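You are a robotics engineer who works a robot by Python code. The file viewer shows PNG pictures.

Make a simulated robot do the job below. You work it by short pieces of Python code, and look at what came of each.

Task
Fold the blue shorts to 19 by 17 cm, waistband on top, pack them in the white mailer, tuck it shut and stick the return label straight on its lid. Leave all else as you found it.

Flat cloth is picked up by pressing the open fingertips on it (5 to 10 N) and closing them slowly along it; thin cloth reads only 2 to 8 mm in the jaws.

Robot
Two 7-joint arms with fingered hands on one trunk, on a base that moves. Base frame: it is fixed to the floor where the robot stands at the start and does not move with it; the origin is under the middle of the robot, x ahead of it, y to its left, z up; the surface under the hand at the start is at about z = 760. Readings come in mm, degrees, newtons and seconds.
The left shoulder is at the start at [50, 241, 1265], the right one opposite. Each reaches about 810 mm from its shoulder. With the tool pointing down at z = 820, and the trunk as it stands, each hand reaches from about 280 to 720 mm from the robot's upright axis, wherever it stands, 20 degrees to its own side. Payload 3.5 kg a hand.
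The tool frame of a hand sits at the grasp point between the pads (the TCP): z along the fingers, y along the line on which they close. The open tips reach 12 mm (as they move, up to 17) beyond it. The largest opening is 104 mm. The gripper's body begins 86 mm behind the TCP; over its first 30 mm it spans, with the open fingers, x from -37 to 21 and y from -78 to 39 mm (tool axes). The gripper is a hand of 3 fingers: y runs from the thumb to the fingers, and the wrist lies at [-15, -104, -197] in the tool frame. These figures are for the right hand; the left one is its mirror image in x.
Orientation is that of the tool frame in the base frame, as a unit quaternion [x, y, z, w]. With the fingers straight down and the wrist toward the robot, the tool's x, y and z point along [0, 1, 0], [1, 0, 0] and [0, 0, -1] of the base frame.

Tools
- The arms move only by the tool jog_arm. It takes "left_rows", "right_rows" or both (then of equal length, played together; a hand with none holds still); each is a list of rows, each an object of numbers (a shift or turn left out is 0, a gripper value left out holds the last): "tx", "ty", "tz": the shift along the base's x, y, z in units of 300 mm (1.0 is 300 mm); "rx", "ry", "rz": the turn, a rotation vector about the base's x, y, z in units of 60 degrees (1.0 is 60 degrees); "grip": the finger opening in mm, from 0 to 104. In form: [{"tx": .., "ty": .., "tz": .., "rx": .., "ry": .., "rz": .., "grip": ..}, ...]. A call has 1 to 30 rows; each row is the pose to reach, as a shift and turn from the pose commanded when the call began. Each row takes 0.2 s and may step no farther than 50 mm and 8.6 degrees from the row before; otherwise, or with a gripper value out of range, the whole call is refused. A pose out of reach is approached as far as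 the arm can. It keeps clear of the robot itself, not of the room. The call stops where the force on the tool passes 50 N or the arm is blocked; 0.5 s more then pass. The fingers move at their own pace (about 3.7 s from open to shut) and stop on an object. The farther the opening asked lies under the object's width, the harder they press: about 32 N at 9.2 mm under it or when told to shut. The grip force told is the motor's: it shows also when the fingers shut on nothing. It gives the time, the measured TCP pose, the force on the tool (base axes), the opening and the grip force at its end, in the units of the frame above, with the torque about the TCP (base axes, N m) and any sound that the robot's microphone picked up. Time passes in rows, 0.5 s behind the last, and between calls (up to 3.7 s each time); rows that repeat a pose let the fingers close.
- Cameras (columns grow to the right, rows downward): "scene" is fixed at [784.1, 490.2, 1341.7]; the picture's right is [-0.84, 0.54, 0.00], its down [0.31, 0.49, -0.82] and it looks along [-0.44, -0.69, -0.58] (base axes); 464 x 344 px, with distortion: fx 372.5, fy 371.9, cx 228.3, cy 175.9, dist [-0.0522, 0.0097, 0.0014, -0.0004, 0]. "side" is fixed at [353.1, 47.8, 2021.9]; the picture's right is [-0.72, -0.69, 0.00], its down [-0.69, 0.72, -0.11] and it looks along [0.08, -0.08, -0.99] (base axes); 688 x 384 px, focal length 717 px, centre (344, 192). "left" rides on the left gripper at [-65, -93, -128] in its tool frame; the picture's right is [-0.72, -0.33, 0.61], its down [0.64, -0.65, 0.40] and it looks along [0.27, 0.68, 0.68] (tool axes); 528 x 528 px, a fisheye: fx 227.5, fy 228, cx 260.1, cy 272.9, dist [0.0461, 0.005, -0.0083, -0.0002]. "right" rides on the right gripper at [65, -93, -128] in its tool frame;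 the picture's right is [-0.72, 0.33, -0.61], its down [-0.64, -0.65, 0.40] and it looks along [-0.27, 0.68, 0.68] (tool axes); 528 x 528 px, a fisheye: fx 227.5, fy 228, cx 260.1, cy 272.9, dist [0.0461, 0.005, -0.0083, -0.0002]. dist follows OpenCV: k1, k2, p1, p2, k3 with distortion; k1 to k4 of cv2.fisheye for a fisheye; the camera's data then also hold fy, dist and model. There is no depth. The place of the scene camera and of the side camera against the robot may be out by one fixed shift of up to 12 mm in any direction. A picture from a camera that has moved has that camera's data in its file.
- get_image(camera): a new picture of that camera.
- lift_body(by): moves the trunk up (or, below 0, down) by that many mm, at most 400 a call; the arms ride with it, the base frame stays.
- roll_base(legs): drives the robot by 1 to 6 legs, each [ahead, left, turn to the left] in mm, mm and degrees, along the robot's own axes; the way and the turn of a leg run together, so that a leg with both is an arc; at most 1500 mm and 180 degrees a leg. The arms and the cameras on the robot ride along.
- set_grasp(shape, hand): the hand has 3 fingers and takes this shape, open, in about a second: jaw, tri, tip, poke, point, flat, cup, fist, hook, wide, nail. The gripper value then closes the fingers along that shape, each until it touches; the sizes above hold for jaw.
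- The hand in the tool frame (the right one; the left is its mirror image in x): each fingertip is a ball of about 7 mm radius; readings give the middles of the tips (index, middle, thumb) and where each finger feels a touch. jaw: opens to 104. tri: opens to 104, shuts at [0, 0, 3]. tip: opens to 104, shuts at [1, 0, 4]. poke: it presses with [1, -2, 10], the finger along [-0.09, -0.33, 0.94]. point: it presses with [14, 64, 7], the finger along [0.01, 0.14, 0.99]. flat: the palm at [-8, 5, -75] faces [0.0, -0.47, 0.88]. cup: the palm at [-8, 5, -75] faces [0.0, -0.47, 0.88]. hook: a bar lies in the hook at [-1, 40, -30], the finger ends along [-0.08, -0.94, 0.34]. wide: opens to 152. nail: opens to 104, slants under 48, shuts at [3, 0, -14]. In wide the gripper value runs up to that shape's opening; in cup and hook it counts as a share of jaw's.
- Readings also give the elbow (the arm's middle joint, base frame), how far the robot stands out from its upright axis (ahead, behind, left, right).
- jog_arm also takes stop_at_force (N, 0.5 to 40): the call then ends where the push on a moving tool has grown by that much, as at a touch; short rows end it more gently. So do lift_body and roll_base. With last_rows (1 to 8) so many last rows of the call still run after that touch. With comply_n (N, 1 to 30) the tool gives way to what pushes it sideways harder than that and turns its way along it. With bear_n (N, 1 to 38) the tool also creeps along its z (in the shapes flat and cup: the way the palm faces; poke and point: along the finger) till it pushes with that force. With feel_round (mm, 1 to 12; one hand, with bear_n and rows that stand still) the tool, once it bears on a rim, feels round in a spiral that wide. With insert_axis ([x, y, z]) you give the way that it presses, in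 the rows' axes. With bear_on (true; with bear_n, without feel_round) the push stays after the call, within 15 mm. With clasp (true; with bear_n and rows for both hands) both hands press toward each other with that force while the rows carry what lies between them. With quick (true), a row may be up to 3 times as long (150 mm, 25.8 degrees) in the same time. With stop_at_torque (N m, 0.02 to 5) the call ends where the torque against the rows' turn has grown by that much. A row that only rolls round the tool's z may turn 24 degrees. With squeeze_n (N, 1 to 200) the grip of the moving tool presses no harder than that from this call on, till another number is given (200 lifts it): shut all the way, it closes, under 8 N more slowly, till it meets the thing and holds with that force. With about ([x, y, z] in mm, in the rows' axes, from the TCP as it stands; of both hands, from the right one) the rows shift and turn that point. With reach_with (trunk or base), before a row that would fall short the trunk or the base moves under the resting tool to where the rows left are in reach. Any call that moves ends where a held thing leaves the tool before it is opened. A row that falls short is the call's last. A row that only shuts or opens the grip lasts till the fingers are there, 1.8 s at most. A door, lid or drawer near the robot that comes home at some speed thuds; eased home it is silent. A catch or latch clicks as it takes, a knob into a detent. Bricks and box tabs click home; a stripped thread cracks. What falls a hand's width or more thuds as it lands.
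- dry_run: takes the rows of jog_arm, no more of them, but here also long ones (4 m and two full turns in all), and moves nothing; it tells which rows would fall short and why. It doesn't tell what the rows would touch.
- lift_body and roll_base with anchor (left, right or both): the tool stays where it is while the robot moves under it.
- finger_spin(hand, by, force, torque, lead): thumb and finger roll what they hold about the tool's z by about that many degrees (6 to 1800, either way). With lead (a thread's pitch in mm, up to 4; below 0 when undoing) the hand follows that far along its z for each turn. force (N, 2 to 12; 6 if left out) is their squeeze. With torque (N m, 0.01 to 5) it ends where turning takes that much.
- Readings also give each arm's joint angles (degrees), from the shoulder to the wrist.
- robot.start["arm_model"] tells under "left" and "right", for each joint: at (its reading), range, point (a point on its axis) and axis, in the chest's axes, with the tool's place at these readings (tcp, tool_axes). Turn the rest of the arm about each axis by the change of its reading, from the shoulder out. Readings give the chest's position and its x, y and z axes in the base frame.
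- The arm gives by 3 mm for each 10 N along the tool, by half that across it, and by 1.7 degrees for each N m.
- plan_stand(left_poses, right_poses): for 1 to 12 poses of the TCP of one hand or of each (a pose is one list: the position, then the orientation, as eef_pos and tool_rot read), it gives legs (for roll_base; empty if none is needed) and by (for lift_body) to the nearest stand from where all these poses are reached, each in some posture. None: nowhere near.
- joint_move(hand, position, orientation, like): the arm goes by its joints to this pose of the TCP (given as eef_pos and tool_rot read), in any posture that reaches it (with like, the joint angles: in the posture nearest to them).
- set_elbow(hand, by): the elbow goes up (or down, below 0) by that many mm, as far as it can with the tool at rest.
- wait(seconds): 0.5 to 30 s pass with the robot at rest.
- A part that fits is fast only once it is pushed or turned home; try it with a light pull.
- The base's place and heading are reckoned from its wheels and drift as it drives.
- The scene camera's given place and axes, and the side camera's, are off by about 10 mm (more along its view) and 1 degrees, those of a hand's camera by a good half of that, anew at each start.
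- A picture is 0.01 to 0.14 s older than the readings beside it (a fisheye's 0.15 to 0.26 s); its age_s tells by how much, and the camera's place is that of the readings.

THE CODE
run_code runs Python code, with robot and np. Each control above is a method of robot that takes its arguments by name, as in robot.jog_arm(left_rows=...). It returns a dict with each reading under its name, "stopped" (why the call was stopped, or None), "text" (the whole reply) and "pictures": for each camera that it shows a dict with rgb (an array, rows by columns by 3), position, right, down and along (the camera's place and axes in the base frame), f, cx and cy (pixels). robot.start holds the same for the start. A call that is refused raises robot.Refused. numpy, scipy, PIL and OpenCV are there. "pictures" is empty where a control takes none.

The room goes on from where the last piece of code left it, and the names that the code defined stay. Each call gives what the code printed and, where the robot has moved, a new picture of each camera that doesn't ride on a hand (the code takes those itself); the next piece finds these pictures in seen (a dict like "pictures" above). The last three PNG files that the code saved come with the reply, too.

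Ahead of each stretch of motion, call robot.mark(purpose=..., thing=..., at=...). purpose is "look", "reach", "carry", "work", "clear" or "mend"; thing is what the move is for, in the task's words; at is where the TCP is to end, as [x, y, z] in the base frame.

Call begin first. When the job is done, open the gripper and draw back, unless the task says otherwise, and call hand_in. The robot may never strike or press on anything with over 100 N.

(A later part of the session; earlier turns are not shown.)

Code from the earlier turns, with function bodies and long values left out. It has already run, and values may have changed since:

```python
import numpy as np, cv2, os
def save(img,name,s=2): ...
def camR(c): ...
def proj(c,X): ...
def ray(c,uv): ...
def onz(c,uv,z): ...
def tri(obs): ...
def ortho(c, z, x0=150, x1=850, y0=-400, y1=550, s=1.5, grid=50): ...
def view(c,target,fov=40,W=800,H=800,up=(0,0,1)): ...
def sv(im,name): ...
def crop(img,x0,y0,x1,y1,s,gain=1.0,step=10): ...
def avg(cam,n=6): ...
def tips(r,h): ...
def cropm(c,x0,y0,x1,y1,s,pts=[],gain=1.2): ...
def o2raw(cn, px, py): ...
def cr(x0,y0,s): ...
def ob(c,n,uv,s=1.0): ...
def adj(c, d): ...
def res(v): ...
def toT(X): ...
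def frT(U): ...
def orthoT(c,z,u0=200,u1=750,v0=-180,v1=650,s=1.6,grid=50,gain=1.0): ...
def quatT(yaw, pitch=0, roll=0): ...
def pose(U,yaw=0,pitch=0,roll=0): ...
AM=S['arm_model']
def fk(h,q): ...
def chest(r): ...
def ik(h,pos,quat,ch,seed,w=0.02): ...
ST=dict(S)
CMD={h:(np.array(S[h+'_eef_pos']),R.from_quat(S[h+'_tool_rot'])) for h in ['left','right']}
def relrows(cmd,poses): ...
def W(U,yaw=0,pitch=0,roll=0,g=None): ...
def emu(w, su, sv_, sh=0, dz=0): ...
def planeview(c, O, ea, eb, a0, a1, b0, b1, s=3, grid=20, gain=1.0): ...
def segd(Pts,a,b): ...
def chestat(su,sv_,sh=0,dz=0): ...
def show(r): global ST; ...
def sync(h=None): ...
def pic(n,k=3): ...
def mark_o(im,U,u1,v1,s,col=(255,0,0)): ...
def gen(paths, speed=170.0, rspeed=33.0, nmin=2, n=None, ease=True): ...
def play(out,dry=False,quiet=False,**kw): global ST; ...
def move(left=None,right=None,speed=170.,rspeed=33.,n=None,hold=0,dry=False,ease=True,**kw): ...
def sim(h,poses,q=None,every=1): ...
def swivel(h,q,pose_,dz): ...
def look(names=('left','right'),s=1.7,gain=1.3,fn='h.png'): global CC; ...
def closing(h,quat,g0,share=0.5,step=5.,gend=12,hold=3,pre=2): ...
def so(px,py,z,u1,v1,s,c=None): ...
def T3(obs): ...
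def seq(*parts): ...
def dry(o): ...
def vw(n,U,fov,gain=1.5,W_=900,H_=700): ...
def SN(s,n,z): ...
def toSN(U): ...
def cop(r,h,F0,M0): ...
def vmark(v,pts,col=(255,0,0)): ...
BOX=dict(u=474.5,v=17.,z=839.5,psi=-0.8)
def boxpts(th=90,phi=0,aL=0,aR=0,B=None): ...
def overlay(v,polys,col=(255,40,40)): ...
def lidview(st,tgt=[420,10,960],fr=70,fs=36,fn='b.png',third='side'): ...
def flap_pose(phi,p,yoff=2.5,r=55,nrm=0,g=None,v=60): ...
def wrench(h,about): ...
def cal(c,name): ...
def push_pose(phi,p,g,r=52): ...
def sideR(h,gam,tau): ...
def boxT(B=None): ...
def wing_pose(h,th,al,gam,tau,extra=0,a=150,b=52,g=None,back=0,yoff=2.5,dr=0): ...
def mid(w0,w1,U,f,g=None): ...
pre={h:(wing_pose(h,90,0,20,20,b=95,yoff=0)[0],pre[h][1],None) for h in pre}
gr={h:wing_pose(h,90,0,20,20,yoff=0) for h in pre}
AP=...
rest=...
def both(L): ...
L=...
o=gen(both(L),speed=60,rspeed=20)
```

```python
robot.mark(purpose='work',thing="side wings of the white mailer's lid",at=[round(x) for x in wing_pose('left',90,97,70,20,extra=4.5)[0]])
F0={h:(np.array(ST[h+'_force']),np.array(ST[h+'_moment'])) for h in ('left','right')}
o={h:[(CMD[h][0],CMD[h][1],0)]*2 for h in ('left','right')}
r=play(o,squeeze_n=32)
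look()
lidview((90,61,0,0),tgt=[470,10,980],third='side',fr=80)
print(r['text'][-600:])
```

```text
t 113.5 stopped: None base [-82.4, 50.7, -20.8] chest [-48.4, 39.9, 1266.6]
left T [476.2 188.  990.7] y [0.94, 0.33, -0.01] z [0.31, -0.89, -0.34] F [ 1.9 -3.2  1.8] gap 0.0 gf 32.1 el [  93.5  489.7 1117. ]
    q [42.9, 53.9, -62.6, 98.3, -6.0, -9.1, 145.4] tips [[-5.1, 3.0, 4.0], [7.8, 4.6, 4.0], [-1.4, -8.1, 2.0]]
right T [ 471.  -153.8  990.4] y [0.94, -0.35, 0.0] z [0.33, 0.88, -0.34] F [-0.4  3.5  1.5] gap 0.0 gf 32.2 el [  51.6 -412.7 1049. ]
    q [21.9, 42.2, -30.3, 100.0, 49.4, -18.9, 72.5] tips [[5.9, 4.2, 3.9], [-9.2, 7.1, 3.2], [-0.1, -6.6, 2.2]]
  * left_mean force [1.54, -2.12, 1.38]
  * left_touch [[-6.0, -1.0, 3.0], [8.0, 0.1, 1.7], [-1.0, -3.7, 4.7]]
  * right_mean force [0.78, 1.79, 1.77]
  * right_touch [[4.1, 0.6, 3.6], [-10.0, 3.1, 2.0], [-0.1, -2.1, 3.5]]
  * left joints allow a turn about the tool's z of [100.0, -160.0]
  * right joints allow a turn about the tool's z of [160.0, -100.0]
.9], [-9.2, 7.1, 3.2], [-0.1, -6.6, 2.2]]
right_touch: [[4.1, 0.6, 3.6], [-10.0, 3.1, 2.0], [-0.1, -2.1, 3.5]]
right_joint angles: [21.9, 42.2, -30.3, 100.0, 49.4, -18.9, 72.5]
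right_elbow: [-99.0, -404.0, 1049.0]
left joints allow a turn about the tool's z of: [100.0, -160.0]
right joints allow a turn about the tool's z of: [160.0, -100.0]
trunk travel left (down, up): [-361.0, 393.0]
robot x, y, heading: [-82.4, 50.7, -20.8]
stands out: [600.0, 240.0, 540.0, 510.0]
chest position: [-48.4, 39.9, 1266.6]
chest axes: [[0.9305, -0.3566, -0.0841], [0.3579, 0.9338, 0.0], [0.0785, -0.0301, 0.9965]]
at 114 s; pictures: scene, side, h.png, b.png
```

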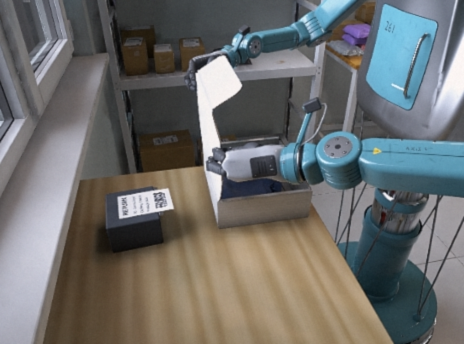

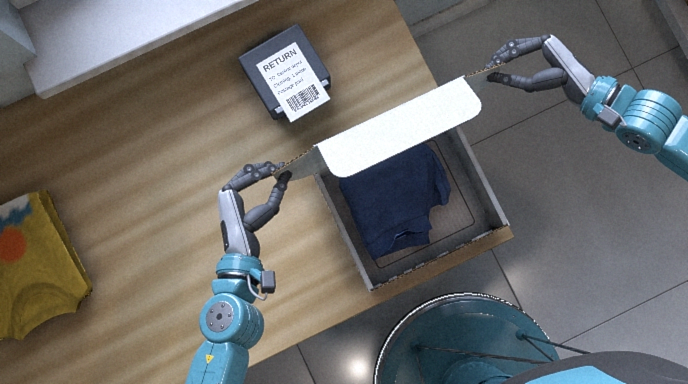

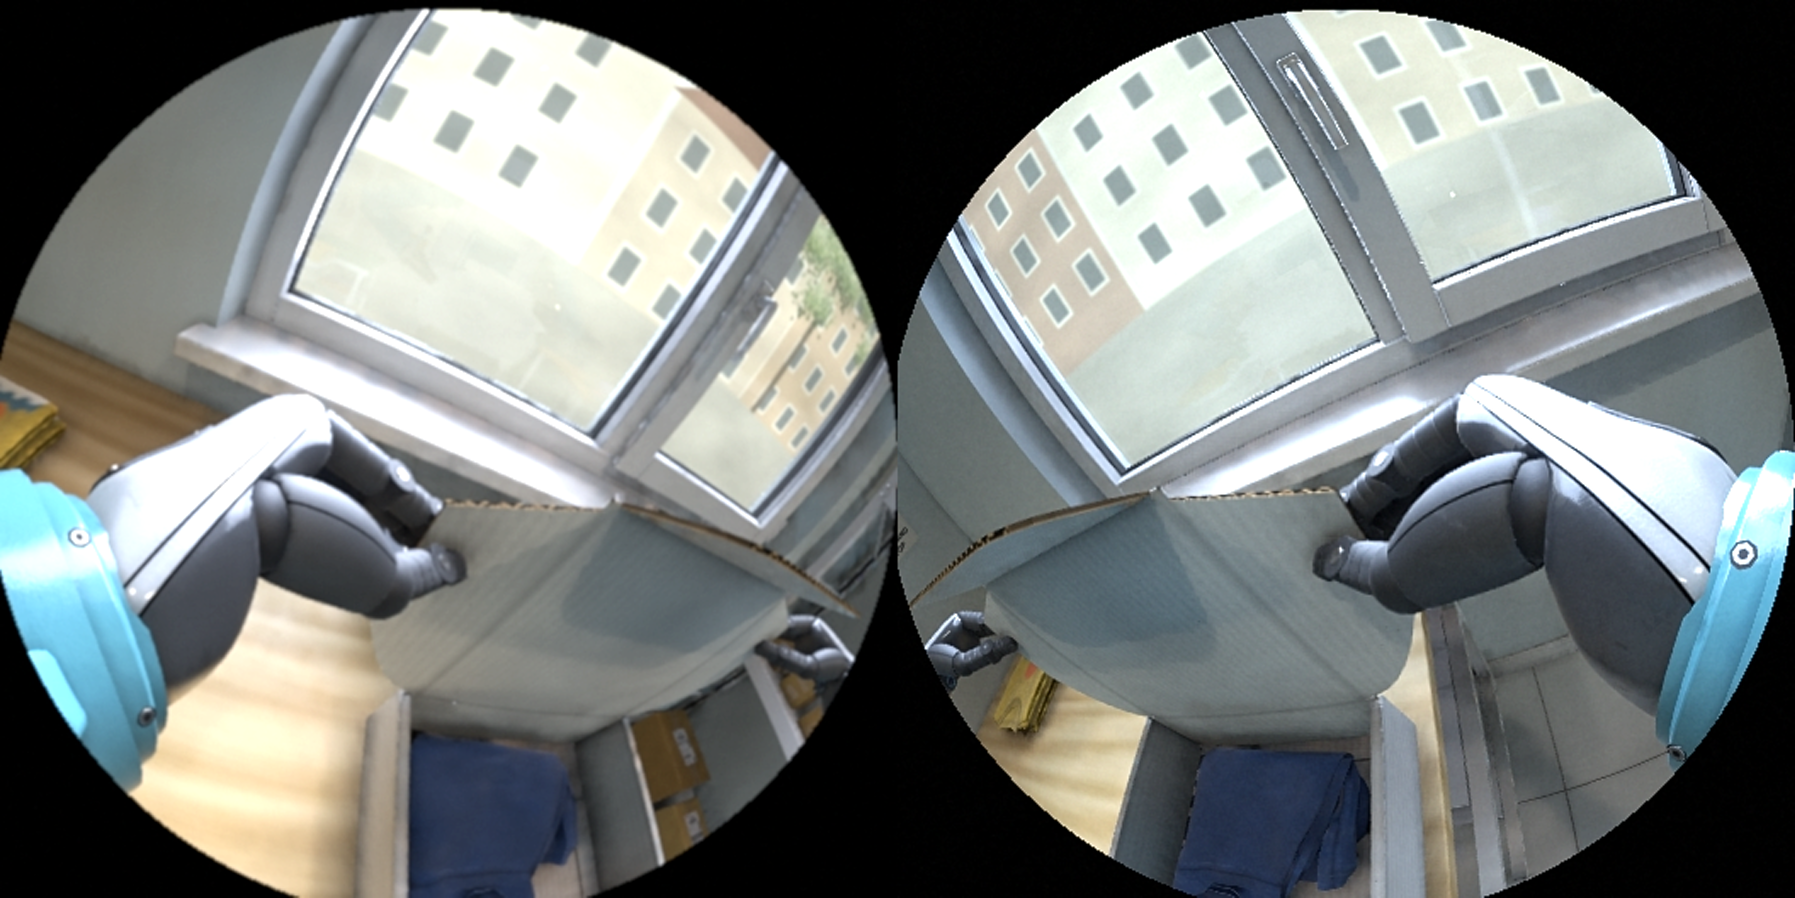

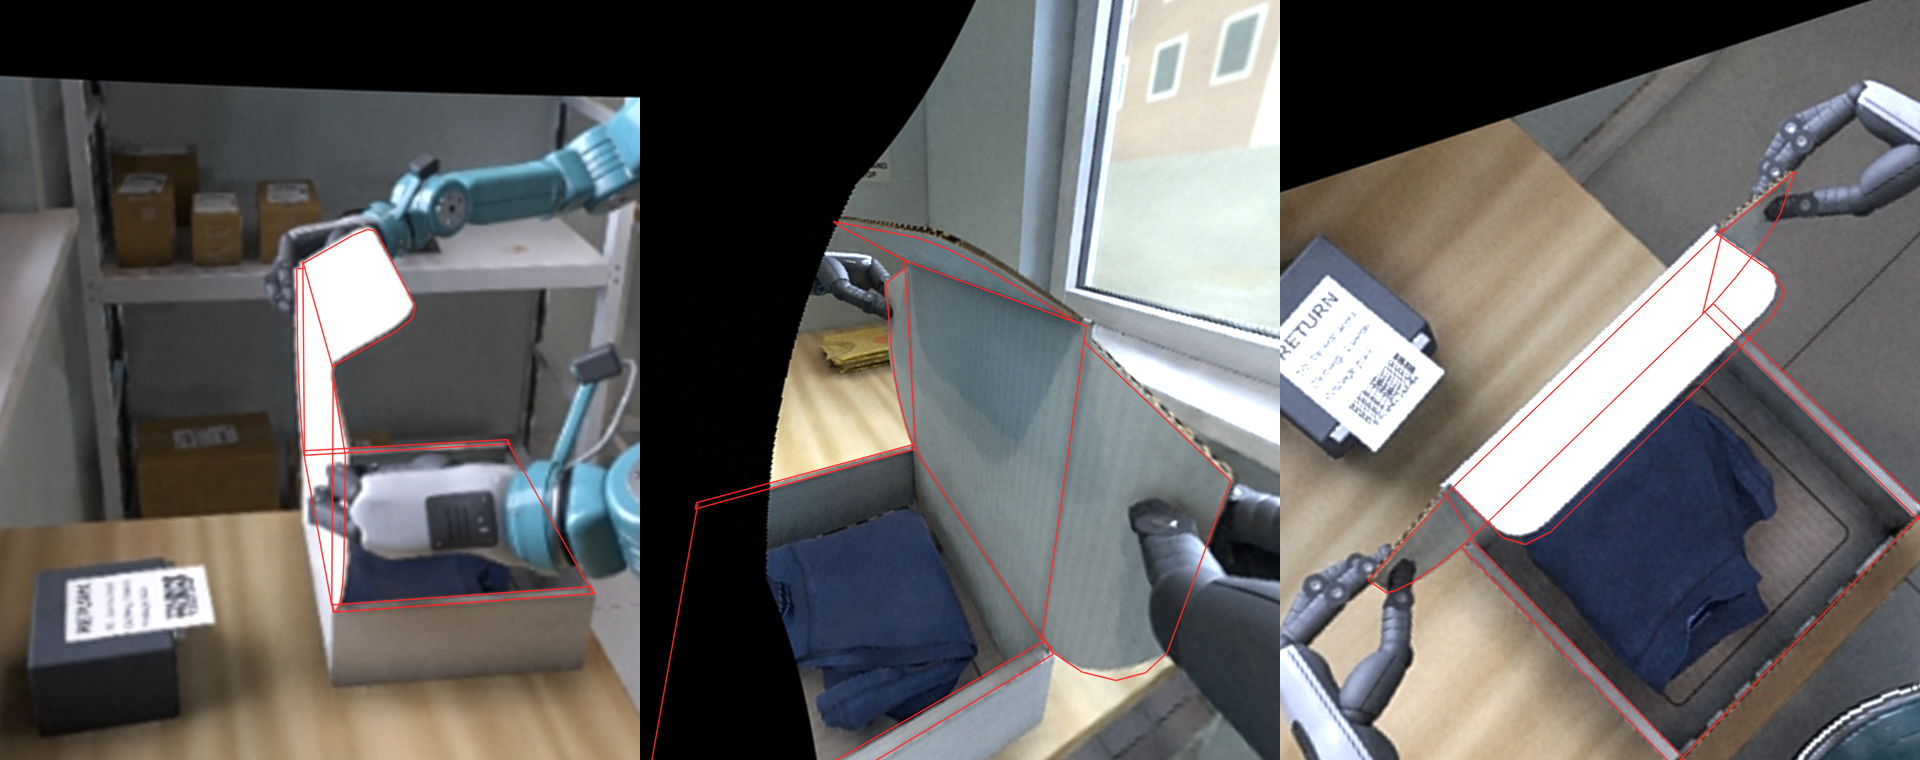

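```python
L=[(90,8,32,20,dict(extra=7)),(90,15,39,20,dict(extra=9)),(90,24,45,20,dict(extra=8.5))]
o=gen(both(L),speed=40,rspeed=18); print(len(o['left']))
r=play(o)
look()
lidview((90,61,24,24),tgt=[440,10,960],third='side',fr=80)
```

```text
7
t 115.4 stopped: None base [-82.3, 50.6, -20.8] chest [-48.2, 39.7, 1266.3]
left T [453.3 177.9 990.6] y [0.7, 0.71, -0.0] z [0.67, -0.66, -0.34] F [2.1 6.8 1.7] gap 0.0 gf 32.5 el [  62.3  450.9 1052. ]
    q [25.9, 43.2, -50.7, 115.3, -23.3, -50.6, 150.0] tips [[-5.1, 3.0, 4.0], [9.1, 5.5, 3.3], [-1.3, -7.2, 1.7]]
right T [ 447.  -143.5  990.5] y [0.69, -0.72, 0.0] z [0.68, 0.65, -0.34] F [ 0.1 -6.6  0.5] gap 0.0 gf 31.6 el [ -24.5 -260.9  965. ]
    q [2.3, 8.6, -10.3, 116.4, -5.2, -38.8, 90.8] tips [[5.8, 5.7, 4.1], [-8.1, 6.8, 2.5], [0.7, -4.6, 2.7]]
  * left_touch [[-6.0, 0.2, 4.7], [9.1, 0.7, 3.0], [-1.4, -2.8, 3.2]]
  * right_touch [[6.0, 1.3, 3.6], [-8.0, 2.7, 1.6], [1.0, -1.4, 3.4]]
  * left joints allow a turn about the tool's z of [40.0, -130.0]
  * right joints allow a turn about the tool's z of [40.0, -310.0]
at 116 s; pictures: scene, side, h.png, b.png
```

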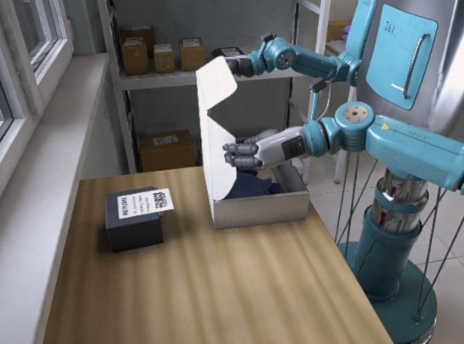

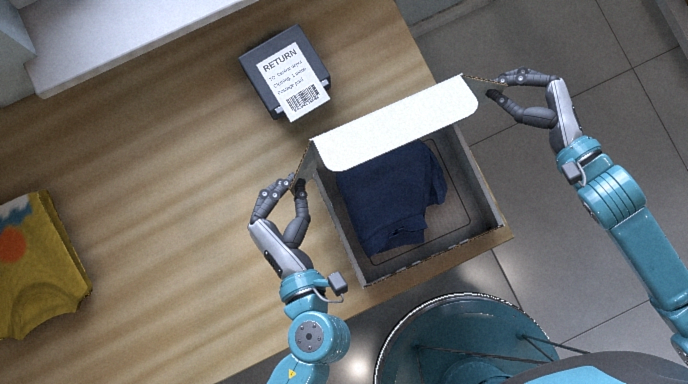

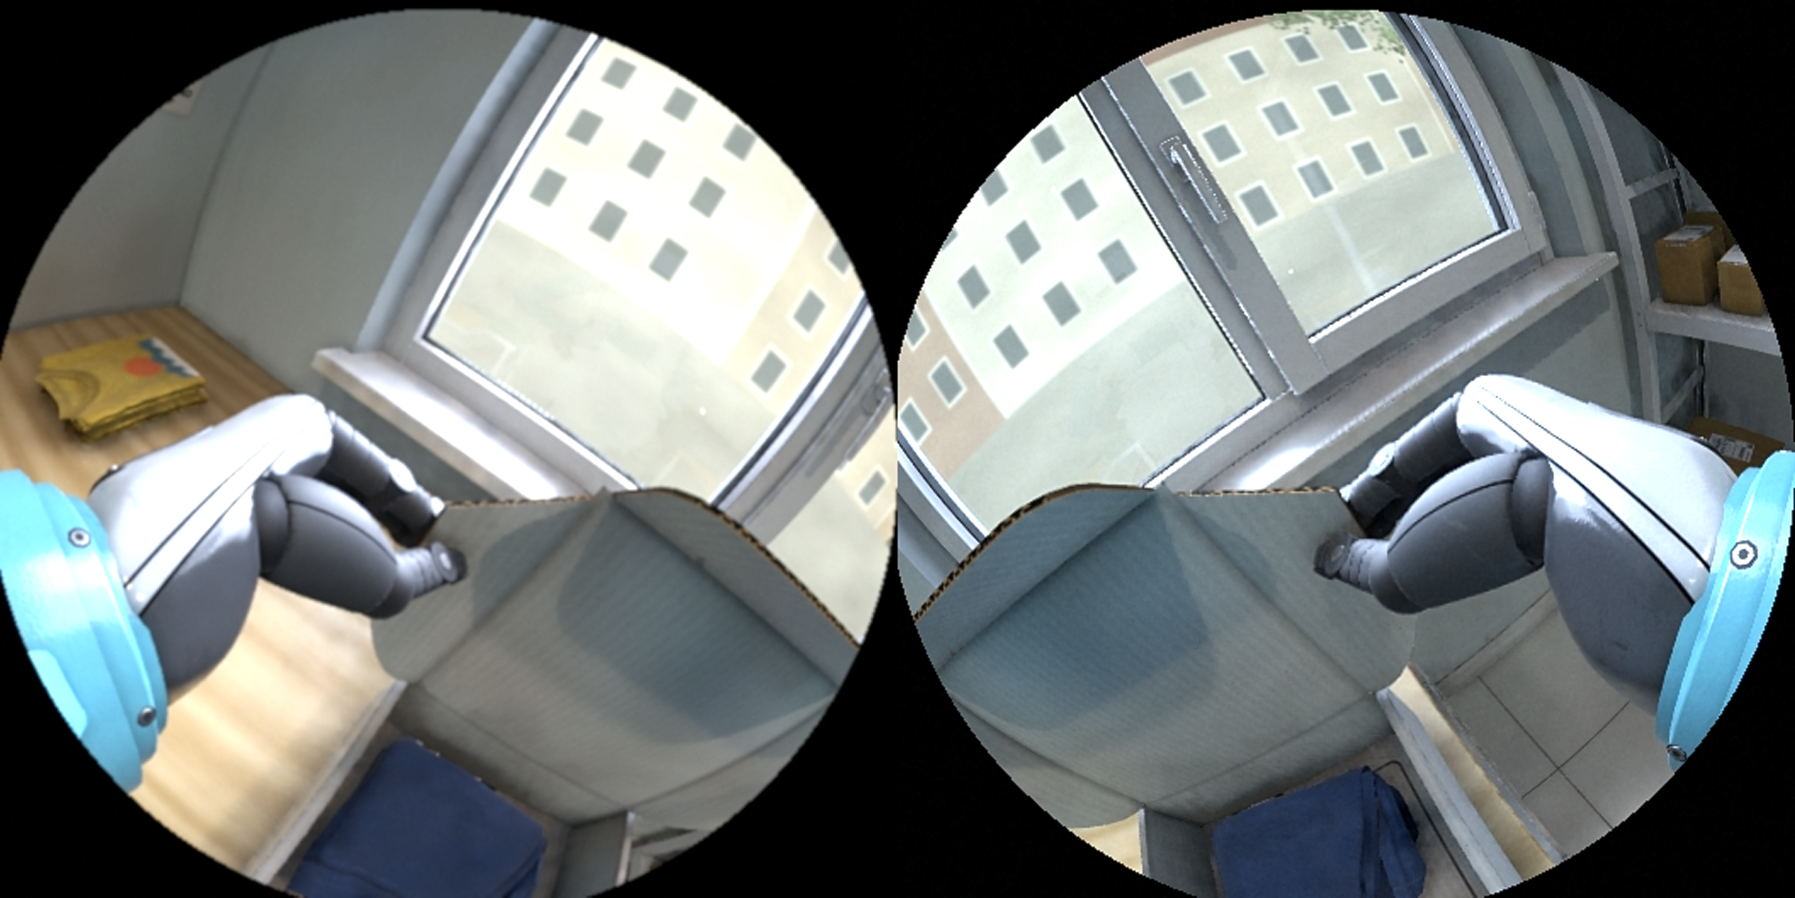

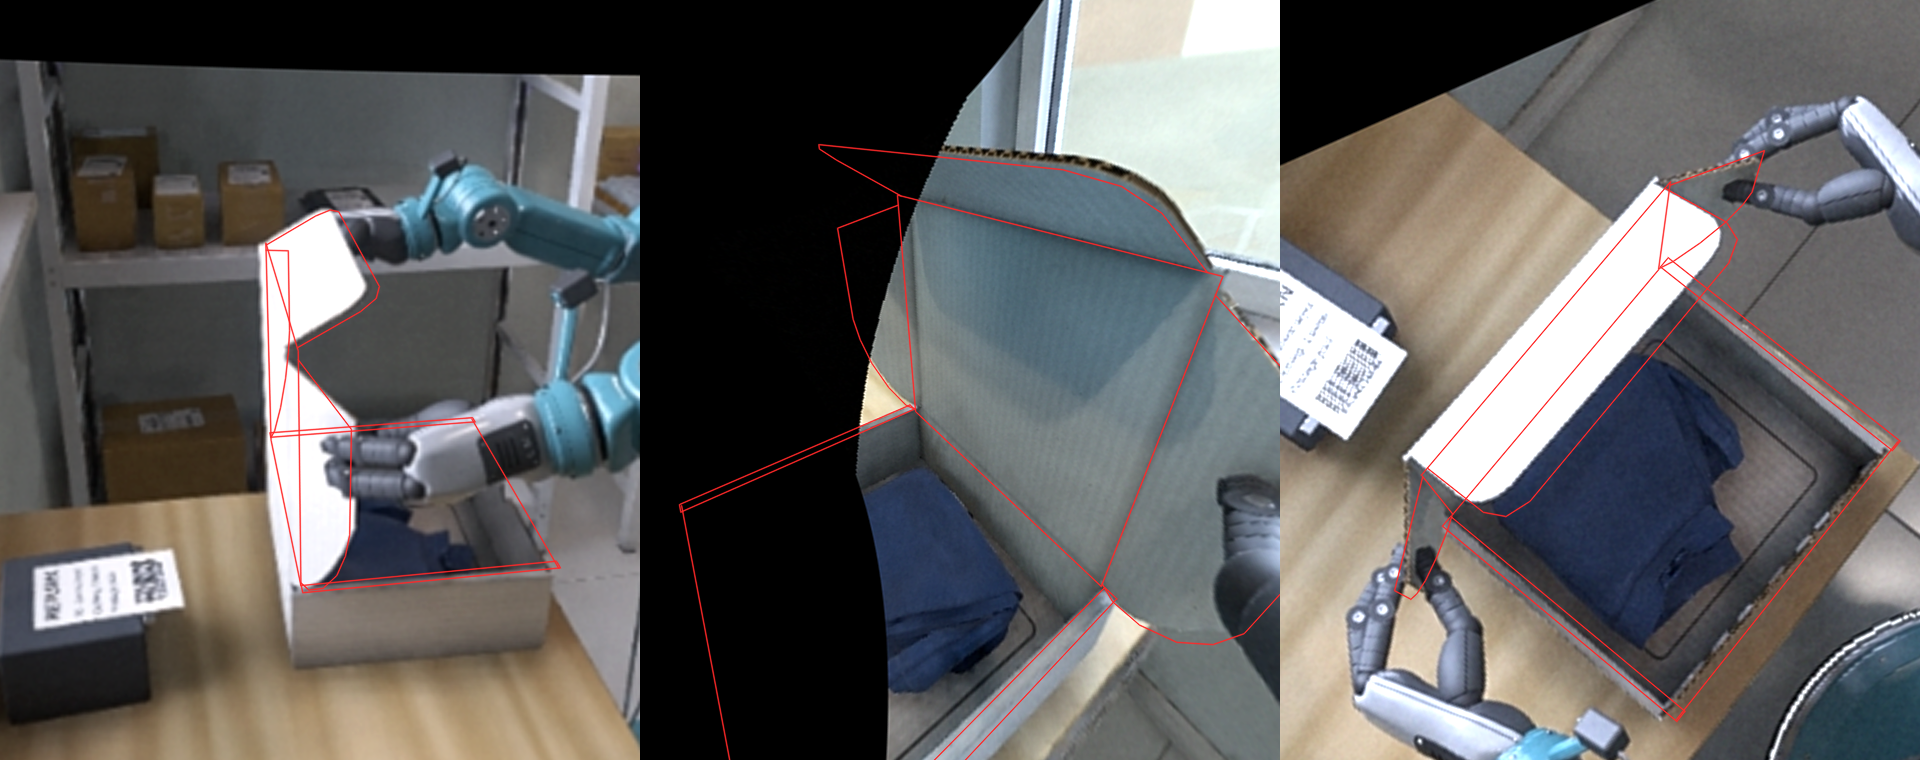

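```python
B2=dict(u=480,v=20,z=839.5,psi=-0.5)
def boxview(st,B,tgt=[400,15,900],fs=34,fd=19,fn='b.png'):
    ims=[overlay(vw('scene',tgt,fs,1.2,950,950),boxpts(*st,B=B)),overlay(vw('side',tgt,fd,1.3,950,950),boxpts(*st,B=B))]
    sv(np.hstack(ims),fn)
boxview((91,59,38,32),B2,fd=24)
```

```text
at 116 s; pictures: b.png
```

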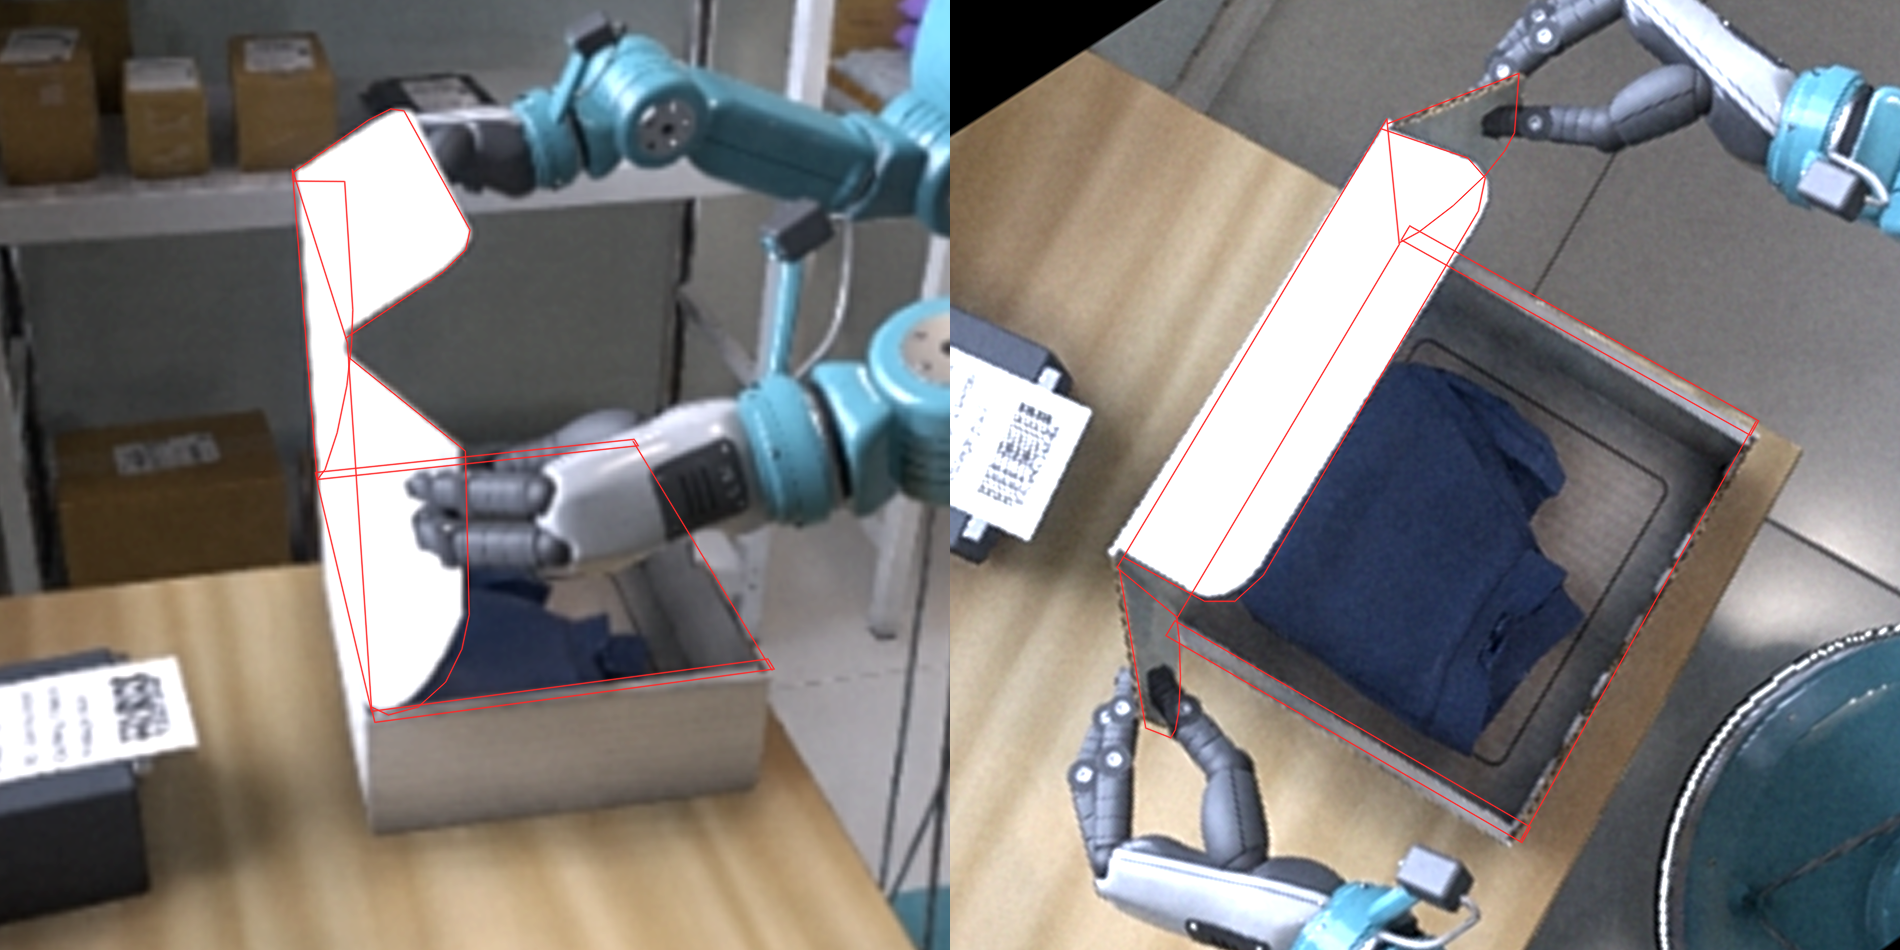

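```python
BOX.update(u=481,v=19,psi=-1.5)
def wp(th,al,gam,tau,**k):
    k.setdefault('b',53); k.setdefault('yoff',0.5); k.setdefault('a',150.5)
    return (th,al,gam,tau,k)
L1=[wp(91,48,54,20,extra=2),wp(90.5,62,61,20,extra=2),wp(89,80,68,20,extra=3),wp(85,96,71,20,extra=4,dr=0.7)]
L2=[wp(70,96,71,18,extra=4,dr=1.2),wp(56,96,71,15,extra=4,dr=1.2),wp(42,95,71,12,extra=4,dr=1.2)]
o=gen(both(L1+L2),speed=70,rspeed=20); print(len(o['left']))
print(robot.dry_run(**{h+'_rows':relrows(CMD[h],o[h]) for h in o})['text'])
for h in o: print(h,toT(CMD[h][0])); sim(h,o[h],every=3)
boxview((91.3,59,42,32),BOX,fd=24)
```

```text
16
every row is in reach
left fingertips at the last pose, as now bent (base frame): [[365.0, 2.0, 907.0], [364.0, 5.0, 892.0], [357.0, -4.0, 902.0]]
right fingertips at the last pose, as now bent (base frame): [[282.0, -203.0, 907.0], [278.0, -205.0, 895.0], [279.0, -192.0, 902.0]]
left [451.4 173.2 990.7]
[450.7 173.2 991.2] [ 25.5  41.8 -50.8 115.8 -24.7 -52.9 149.9] 0.0 el [  62.6  444.7 1046.8] wr [ 240.7  228.8 1044.5] clear 239 26
[442.3 168.7 991.8] [ 23.4  35.4 -51.1 117.4 -31.1 -65.2 149.8] 0.0 el [  60.7  416.7 1025.1] wr [ 226.3  192.  1045.1] clear 252 35
[421.6 135.3 988.5] [ 21.8  20.7 -54.9 114.3 -44.6 -83.  149.2] 0.0 el [ 61.8 344.8 991.7] wr [ 205.9  110.2 1041.8] clear 271 55
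[377.9 129.1 961. ] [ 15.6  20.8 -59.7 114.1 -54.5 -84.7 156.7] 0.0 el [ 29.5 344.4 981.7] wr [ 161.1   98.7 1006.8] clear 316 99
[348.7 130.  928. ] [ 11.1  22.2 -63.4 109.7 -62.8 -83.2 167.6] 0.0 el [  5.5 350.7 978.9] wr [129.7 100.5 962.2] clear 347 128
[334.4 131.2 901.2] [ -1.3  16.2 -51.9 104.  -75.8 -70.3 172. ] 0.0 el [-53.1 322.7 968.5] wr [114.2 102.  927.5] clear 363 143
right [ 447.1 -138.5  990.7]
[ 444.7 -137.4  991.2] [  1.5   4.7 -10.3 117.2  -9.8 -39.9  91.2] 0.0 el [ -29.1 -240.2  962.4] wr [ 232.8 -185.7 1044.5] clear 247 32
[ 434.3 -127.8  991.8] [ -2.7  -9.7  -9.8 118.3 -28.4 -39.3  93.8] 0.0 el [ -50.2 -164.9  967. ] wr [ 217.3 -139.8 1045.1] clear 260 43
[415.  -94.2 988.5] [ -7.6 -23.  -16.9 113.7 -65.2 -40.  116.5] 0.0 el [-71.8 -95.  990.8] wr [ 200.8  -57.7 1041.8] clear 276 62
[372.3 -85.6 961. ] [-16.  -19.6 -21.7 112.8 -80.3 -38.7 135.9] 0.0 el [-114.4 -109.4  992.9] wr [ 157.3  -43.8 1006.8] clear 320 105
[343.1 -85.  928. ] [-19.5 -13.2 -24.4 108.1 -93.1 -39.9 157.2] 0.0 el [-135.6 -140.2  988.7] wr [125.8 -44.  962.1] clear 351 134
[328.8 -85.4 901.2] [ -19.3   -8.6  -26.6  102.4 -100.3  -43.5  171.3] 0.0 el [-137.1 -162.7  983.7] wr [110.3 -44.7 927.5] clear 367 148
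at 116 s; pictures: scene, side, b.png
```

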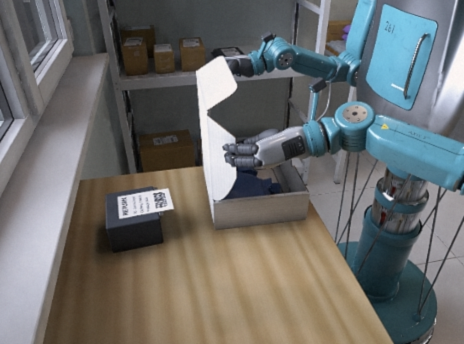

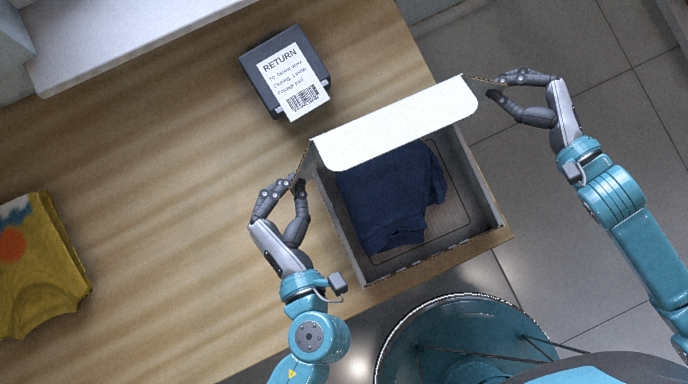

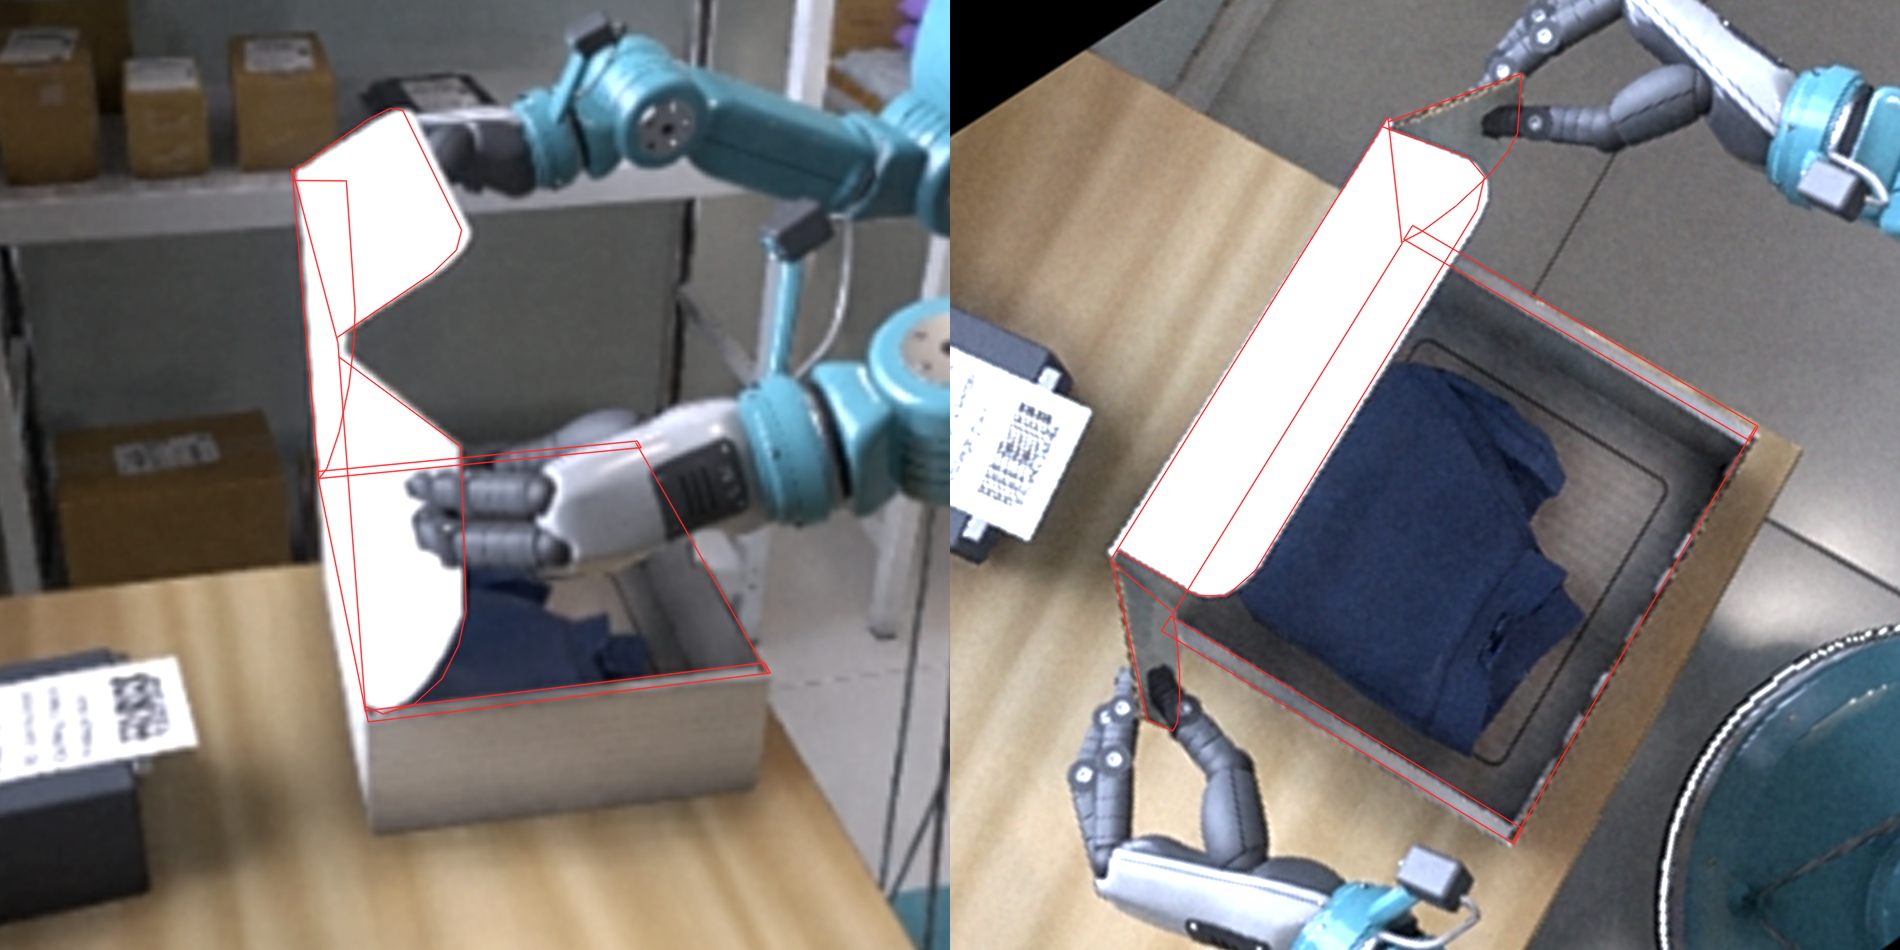

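```python
L1=[wp(91,48,54,20,extra=4.5),wp(90.5,62,61,20,extra=4.5),wp(89,80,68,20,extra=5),wp(85,95,71,20,extra=6,dr=0.7)]
o=gen(both(L1),speed=50,rspeed=20); print(len(o['left']))
r=play(o,squeeze_n=16)
look()
boxview((85,59,95,95),BOX,fd=24)
```

```text
8
t 118.6 stopped: None base [-82.4, 50.7, -20.8] chest [-48.7, 40.5, 1266.3]
left T [416.  132.2 988. ] y [0.33, 0.94, -0.0] z [0.89, -0.31, -0.34] F [0.9 8.3 4.9] gap 0.0 gf 16.1 el [ 59.2 329.8 987. ]
    q [21.2, 17.9, -55.4, 113.0, -47.8, -85.9, 149.7] tips [[-3.0, 5.0, 4.9], [11.0, 3.7, 4.0], [-0.5, -9.0, 4.0]]
right T [408.7 -89.4 987.2] y [0.29, -0.96, 0.01] z [0.9, 0.27, -0.34] F [-1.7 -3.9  1.8] gap 0.0 gf 15.6 el [  24.6 -255.   970. ]
    q [13.4, 10.6, -47.9, 112.4, -55.6, -80.9, 144.1] tips [[4.3, 6.7, 4.0], [-11.3, 4.6, 3.5], [1.4, -8.2, 2.3]]
  * left_touch [[-4.3, 2.1, 6.1], [11.5, 0.3, 7.3], [0.2, -6.6, -6.4]]
  * right_touch [[3.7, 3.1, 6.5], [-9.1, 0.7, 6.6], [-0.7, -4.7, -4.1]]
  * left joints allow a turn about the tool's z of [360.0, -80.0]
  * right joints allow a turn about the tool's z of [40.0, -360.0]
at 119 s; pictures: scene, side, h.png, b.png
```

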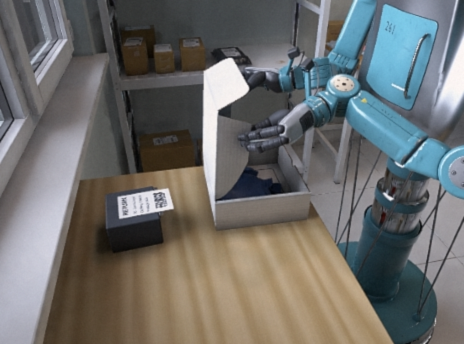

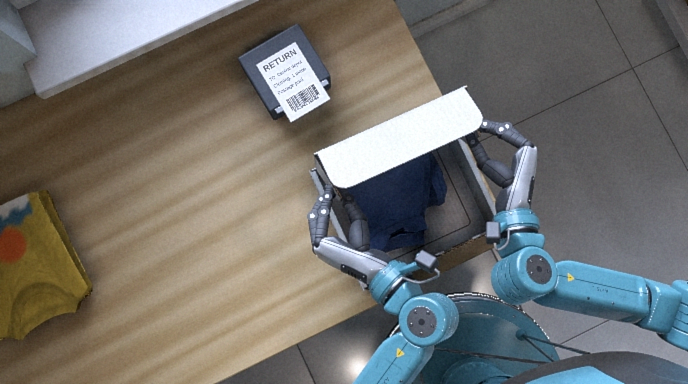

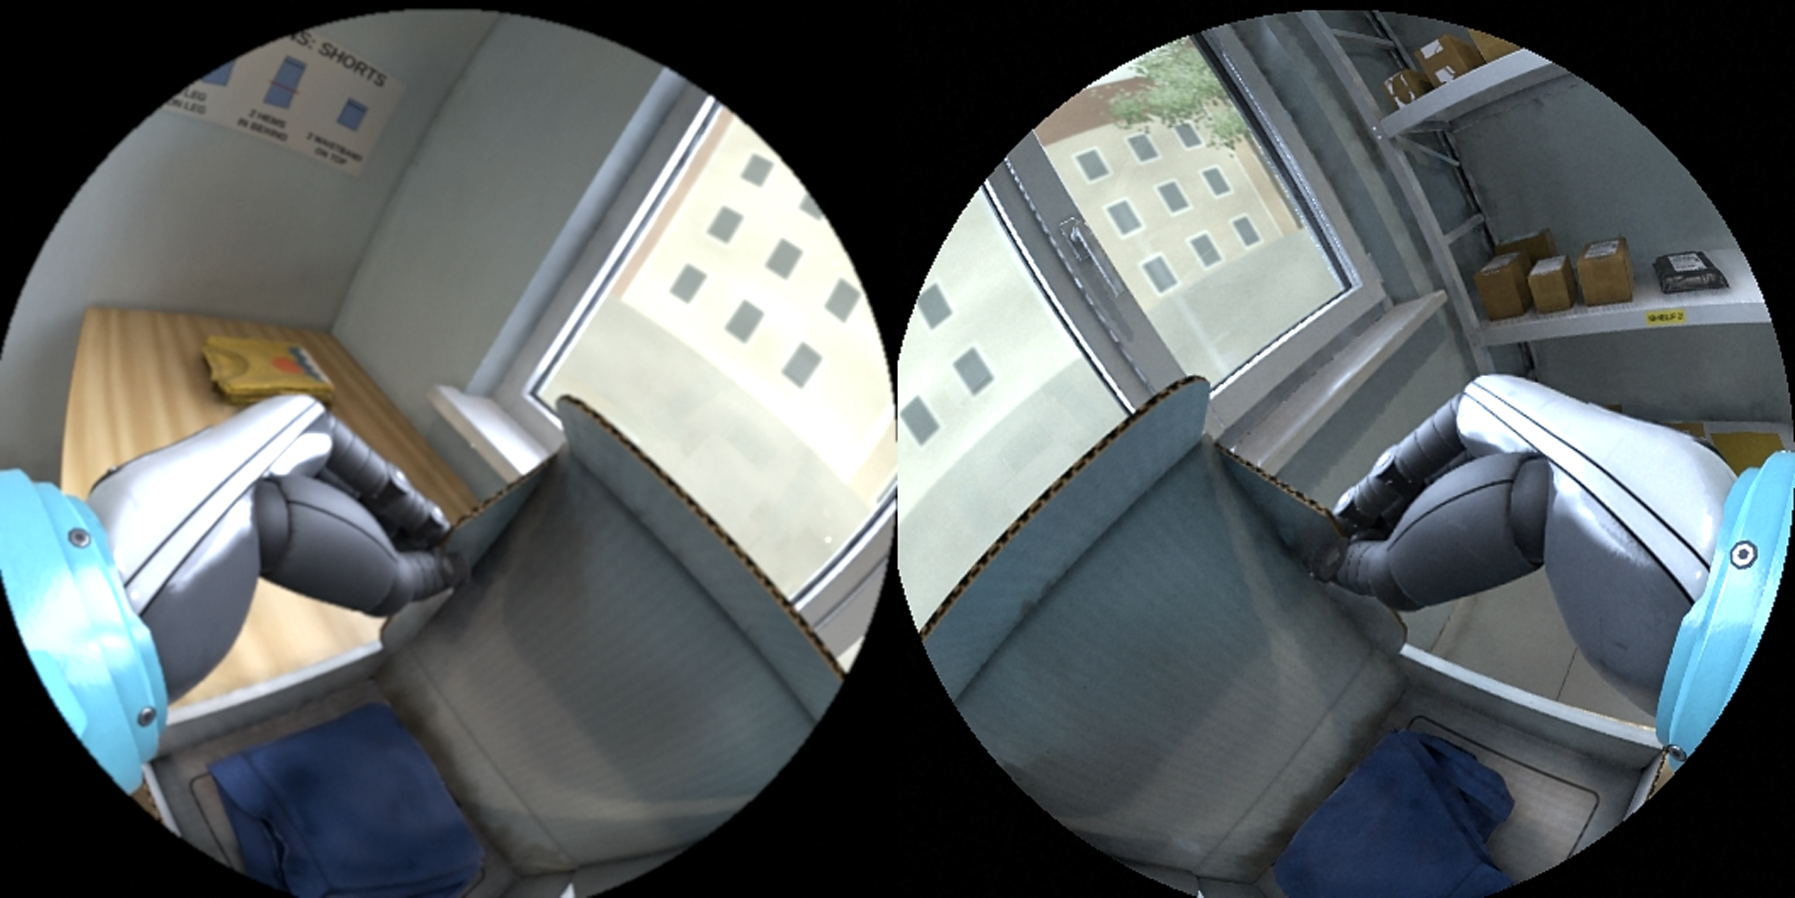

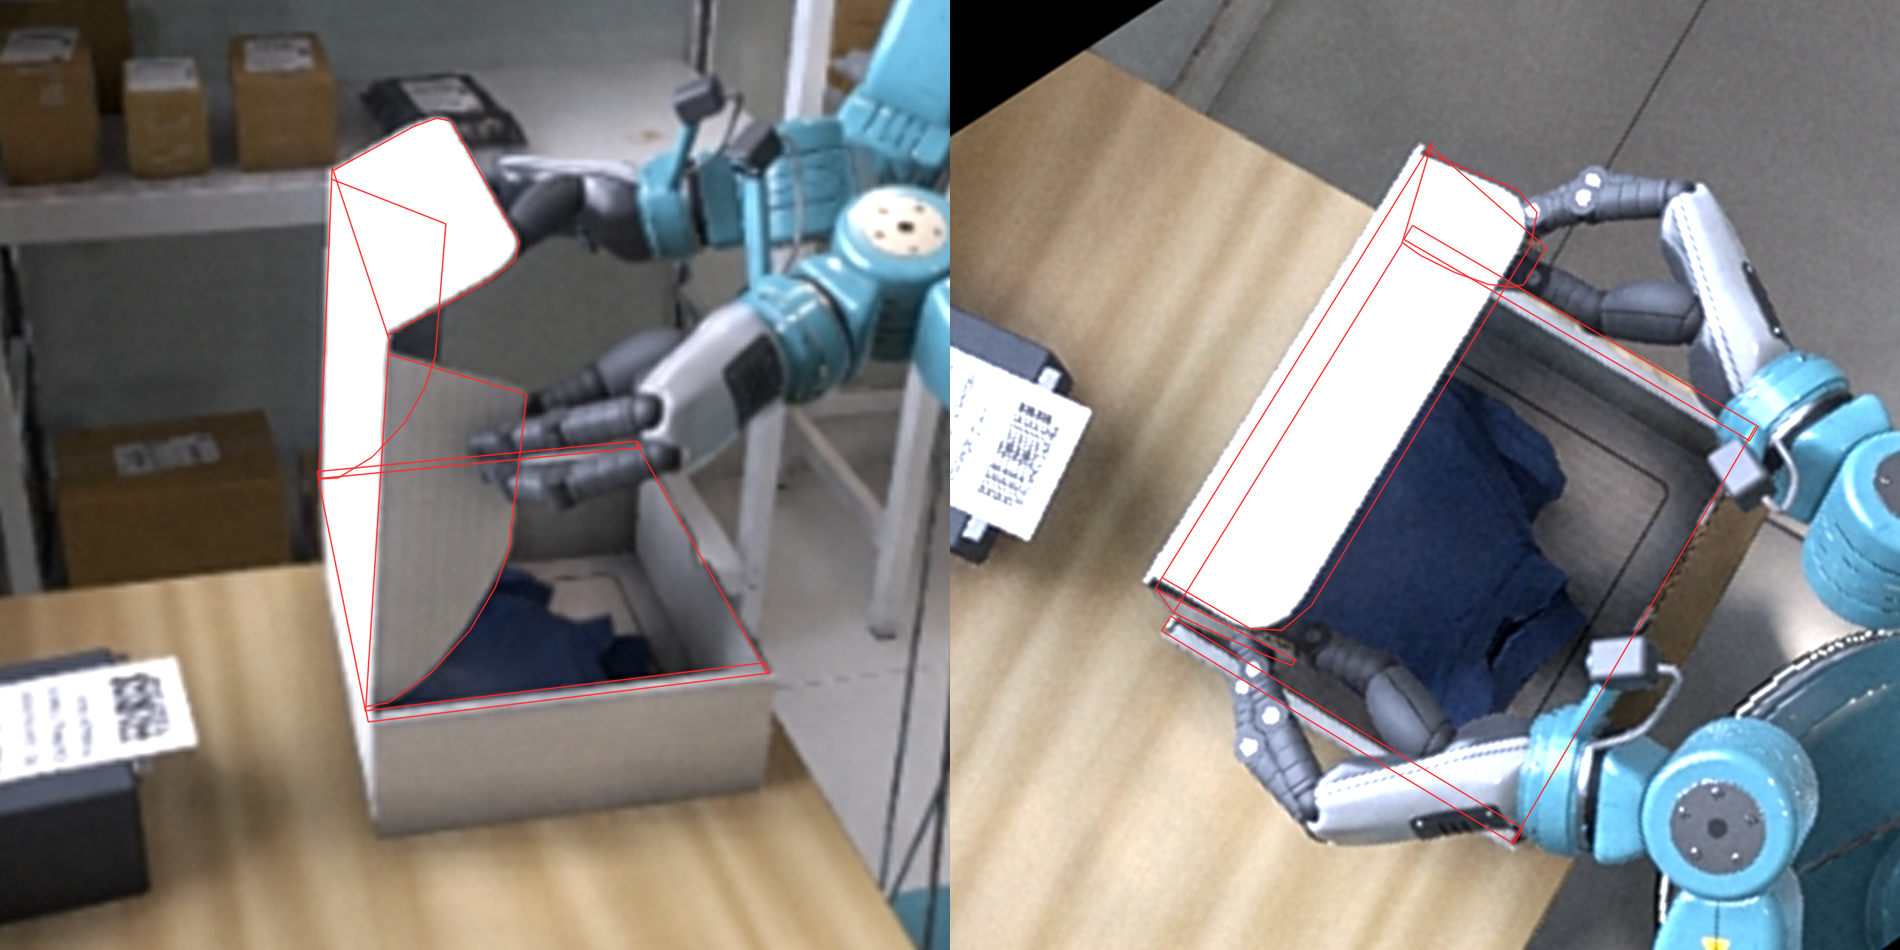

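```python
def wingview(st,zt=870,ut=440,fov=75,fn='b.png',gain=2.0,ov=True):
    ims=[]
    for c,t in (('left',[ut,120,zt]),('right',[ut,-85,zt])):
        v=vw(c,t,fov,gain,950,950); ims.append(overlay(v,boxpts(*st)) if ov else v['rgb'])
    sv(np.hstack(ims),fn)
wingview((85,59,95,95),zt=900)
o=gen(both(L2:=[wp(72,96,71,18,extra=6,dr=1.2),wp(57,96,71,15,extra=6,dr=1.5),wp(42,95,71,13,extra=6,dr=1.5)]),speed=70,rspeed=20); print(len(o['left']),dry(o))
for h in o: print(h,toT(CMD[h][0])); sim(h,o[h],every=2)
```

```text
9 True
left [415.1 127.  985.4]
[407.  126.9 981.2] [ 20.   18.6 -56.6 113.5 -48.8 -85.  150.7] 0.0 el [ 52.6 334.2 985.5] wr [ 191.6   96.  1032.9] clear 285 70
[386.2 126.9 967.7] [ 16.8  19.8 -58.8 113.9 -53.1 -84.7 154.8] 0.0 el [ 35.6 339.9 981.9] wr [ 169.6   96.4 1014.7] clear 307 91
[361.1 127.5 944. ] [ 12.9  21.2 -61.7 111.8 -59.5 -83.7 162.4] 0.0 el [ 14.8 346.4 979.1] wr [142.8  97.6 982.7] clear 334 116
[343.7 128.4 919.2] [ 10.4  21.8 -63.9 107.9 -64.3 -82.8 169.6] 0.0 el [  1.2 348.9 977.5] wr [124.4  98.9 952.1] clear 353 133
[334.7 129.2 901.2] [  3.4  18.8 -57.8 104.3 -71.2 -76.  172. ] 0.0 el [-31.5 335.  970.9] wr [114.9  99.9 930.9] clear 362 142
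right [409.5 -85.4 985.4]
[401.5 -84.9 981.2] [ 12.3  10.8 -48.8 112.5 -56.4 -80.4 145.3] 0.0 el [  17.8 -255.7  969.5] wr [ 187.9  -42.7 1032.8] clear 289 76
[380.6 -83.8 967.7] [  9.   12.2 -50.9 112.7 -60.5 -79.9 149.8] 0.0 el [  -0.3 -262.1  967.3] wr [ 165.9  -42.  1014.7] clear 311 96
[355.6 -83.  944. ] [  5.2  14.  -53.7 110.4 -66.6 -78.9 158.4] 0.0 el [ -21.4 -270.4  966.6] wr [139.1 -41.8 982.7] clear 338 121
[338.1 -83.1 919.2] [  2.9  14.9 -55.8 106.4 -71.3 -78.2 166.2] 0.0 el [ -34.1 -274.8  966.8] wr [120.7 -42.1 952.1] clear 356 139
[329.1 -83.4 901.2] [  2.   15.1 -56.9 102.8 -73.9 -77.9 171.5] 0.0 el [ -39.4 -275.7  966.9] wr [111.1 -42.6 930.8] clear 366 148
at 119 s; pictures: scene, side, b.png
```

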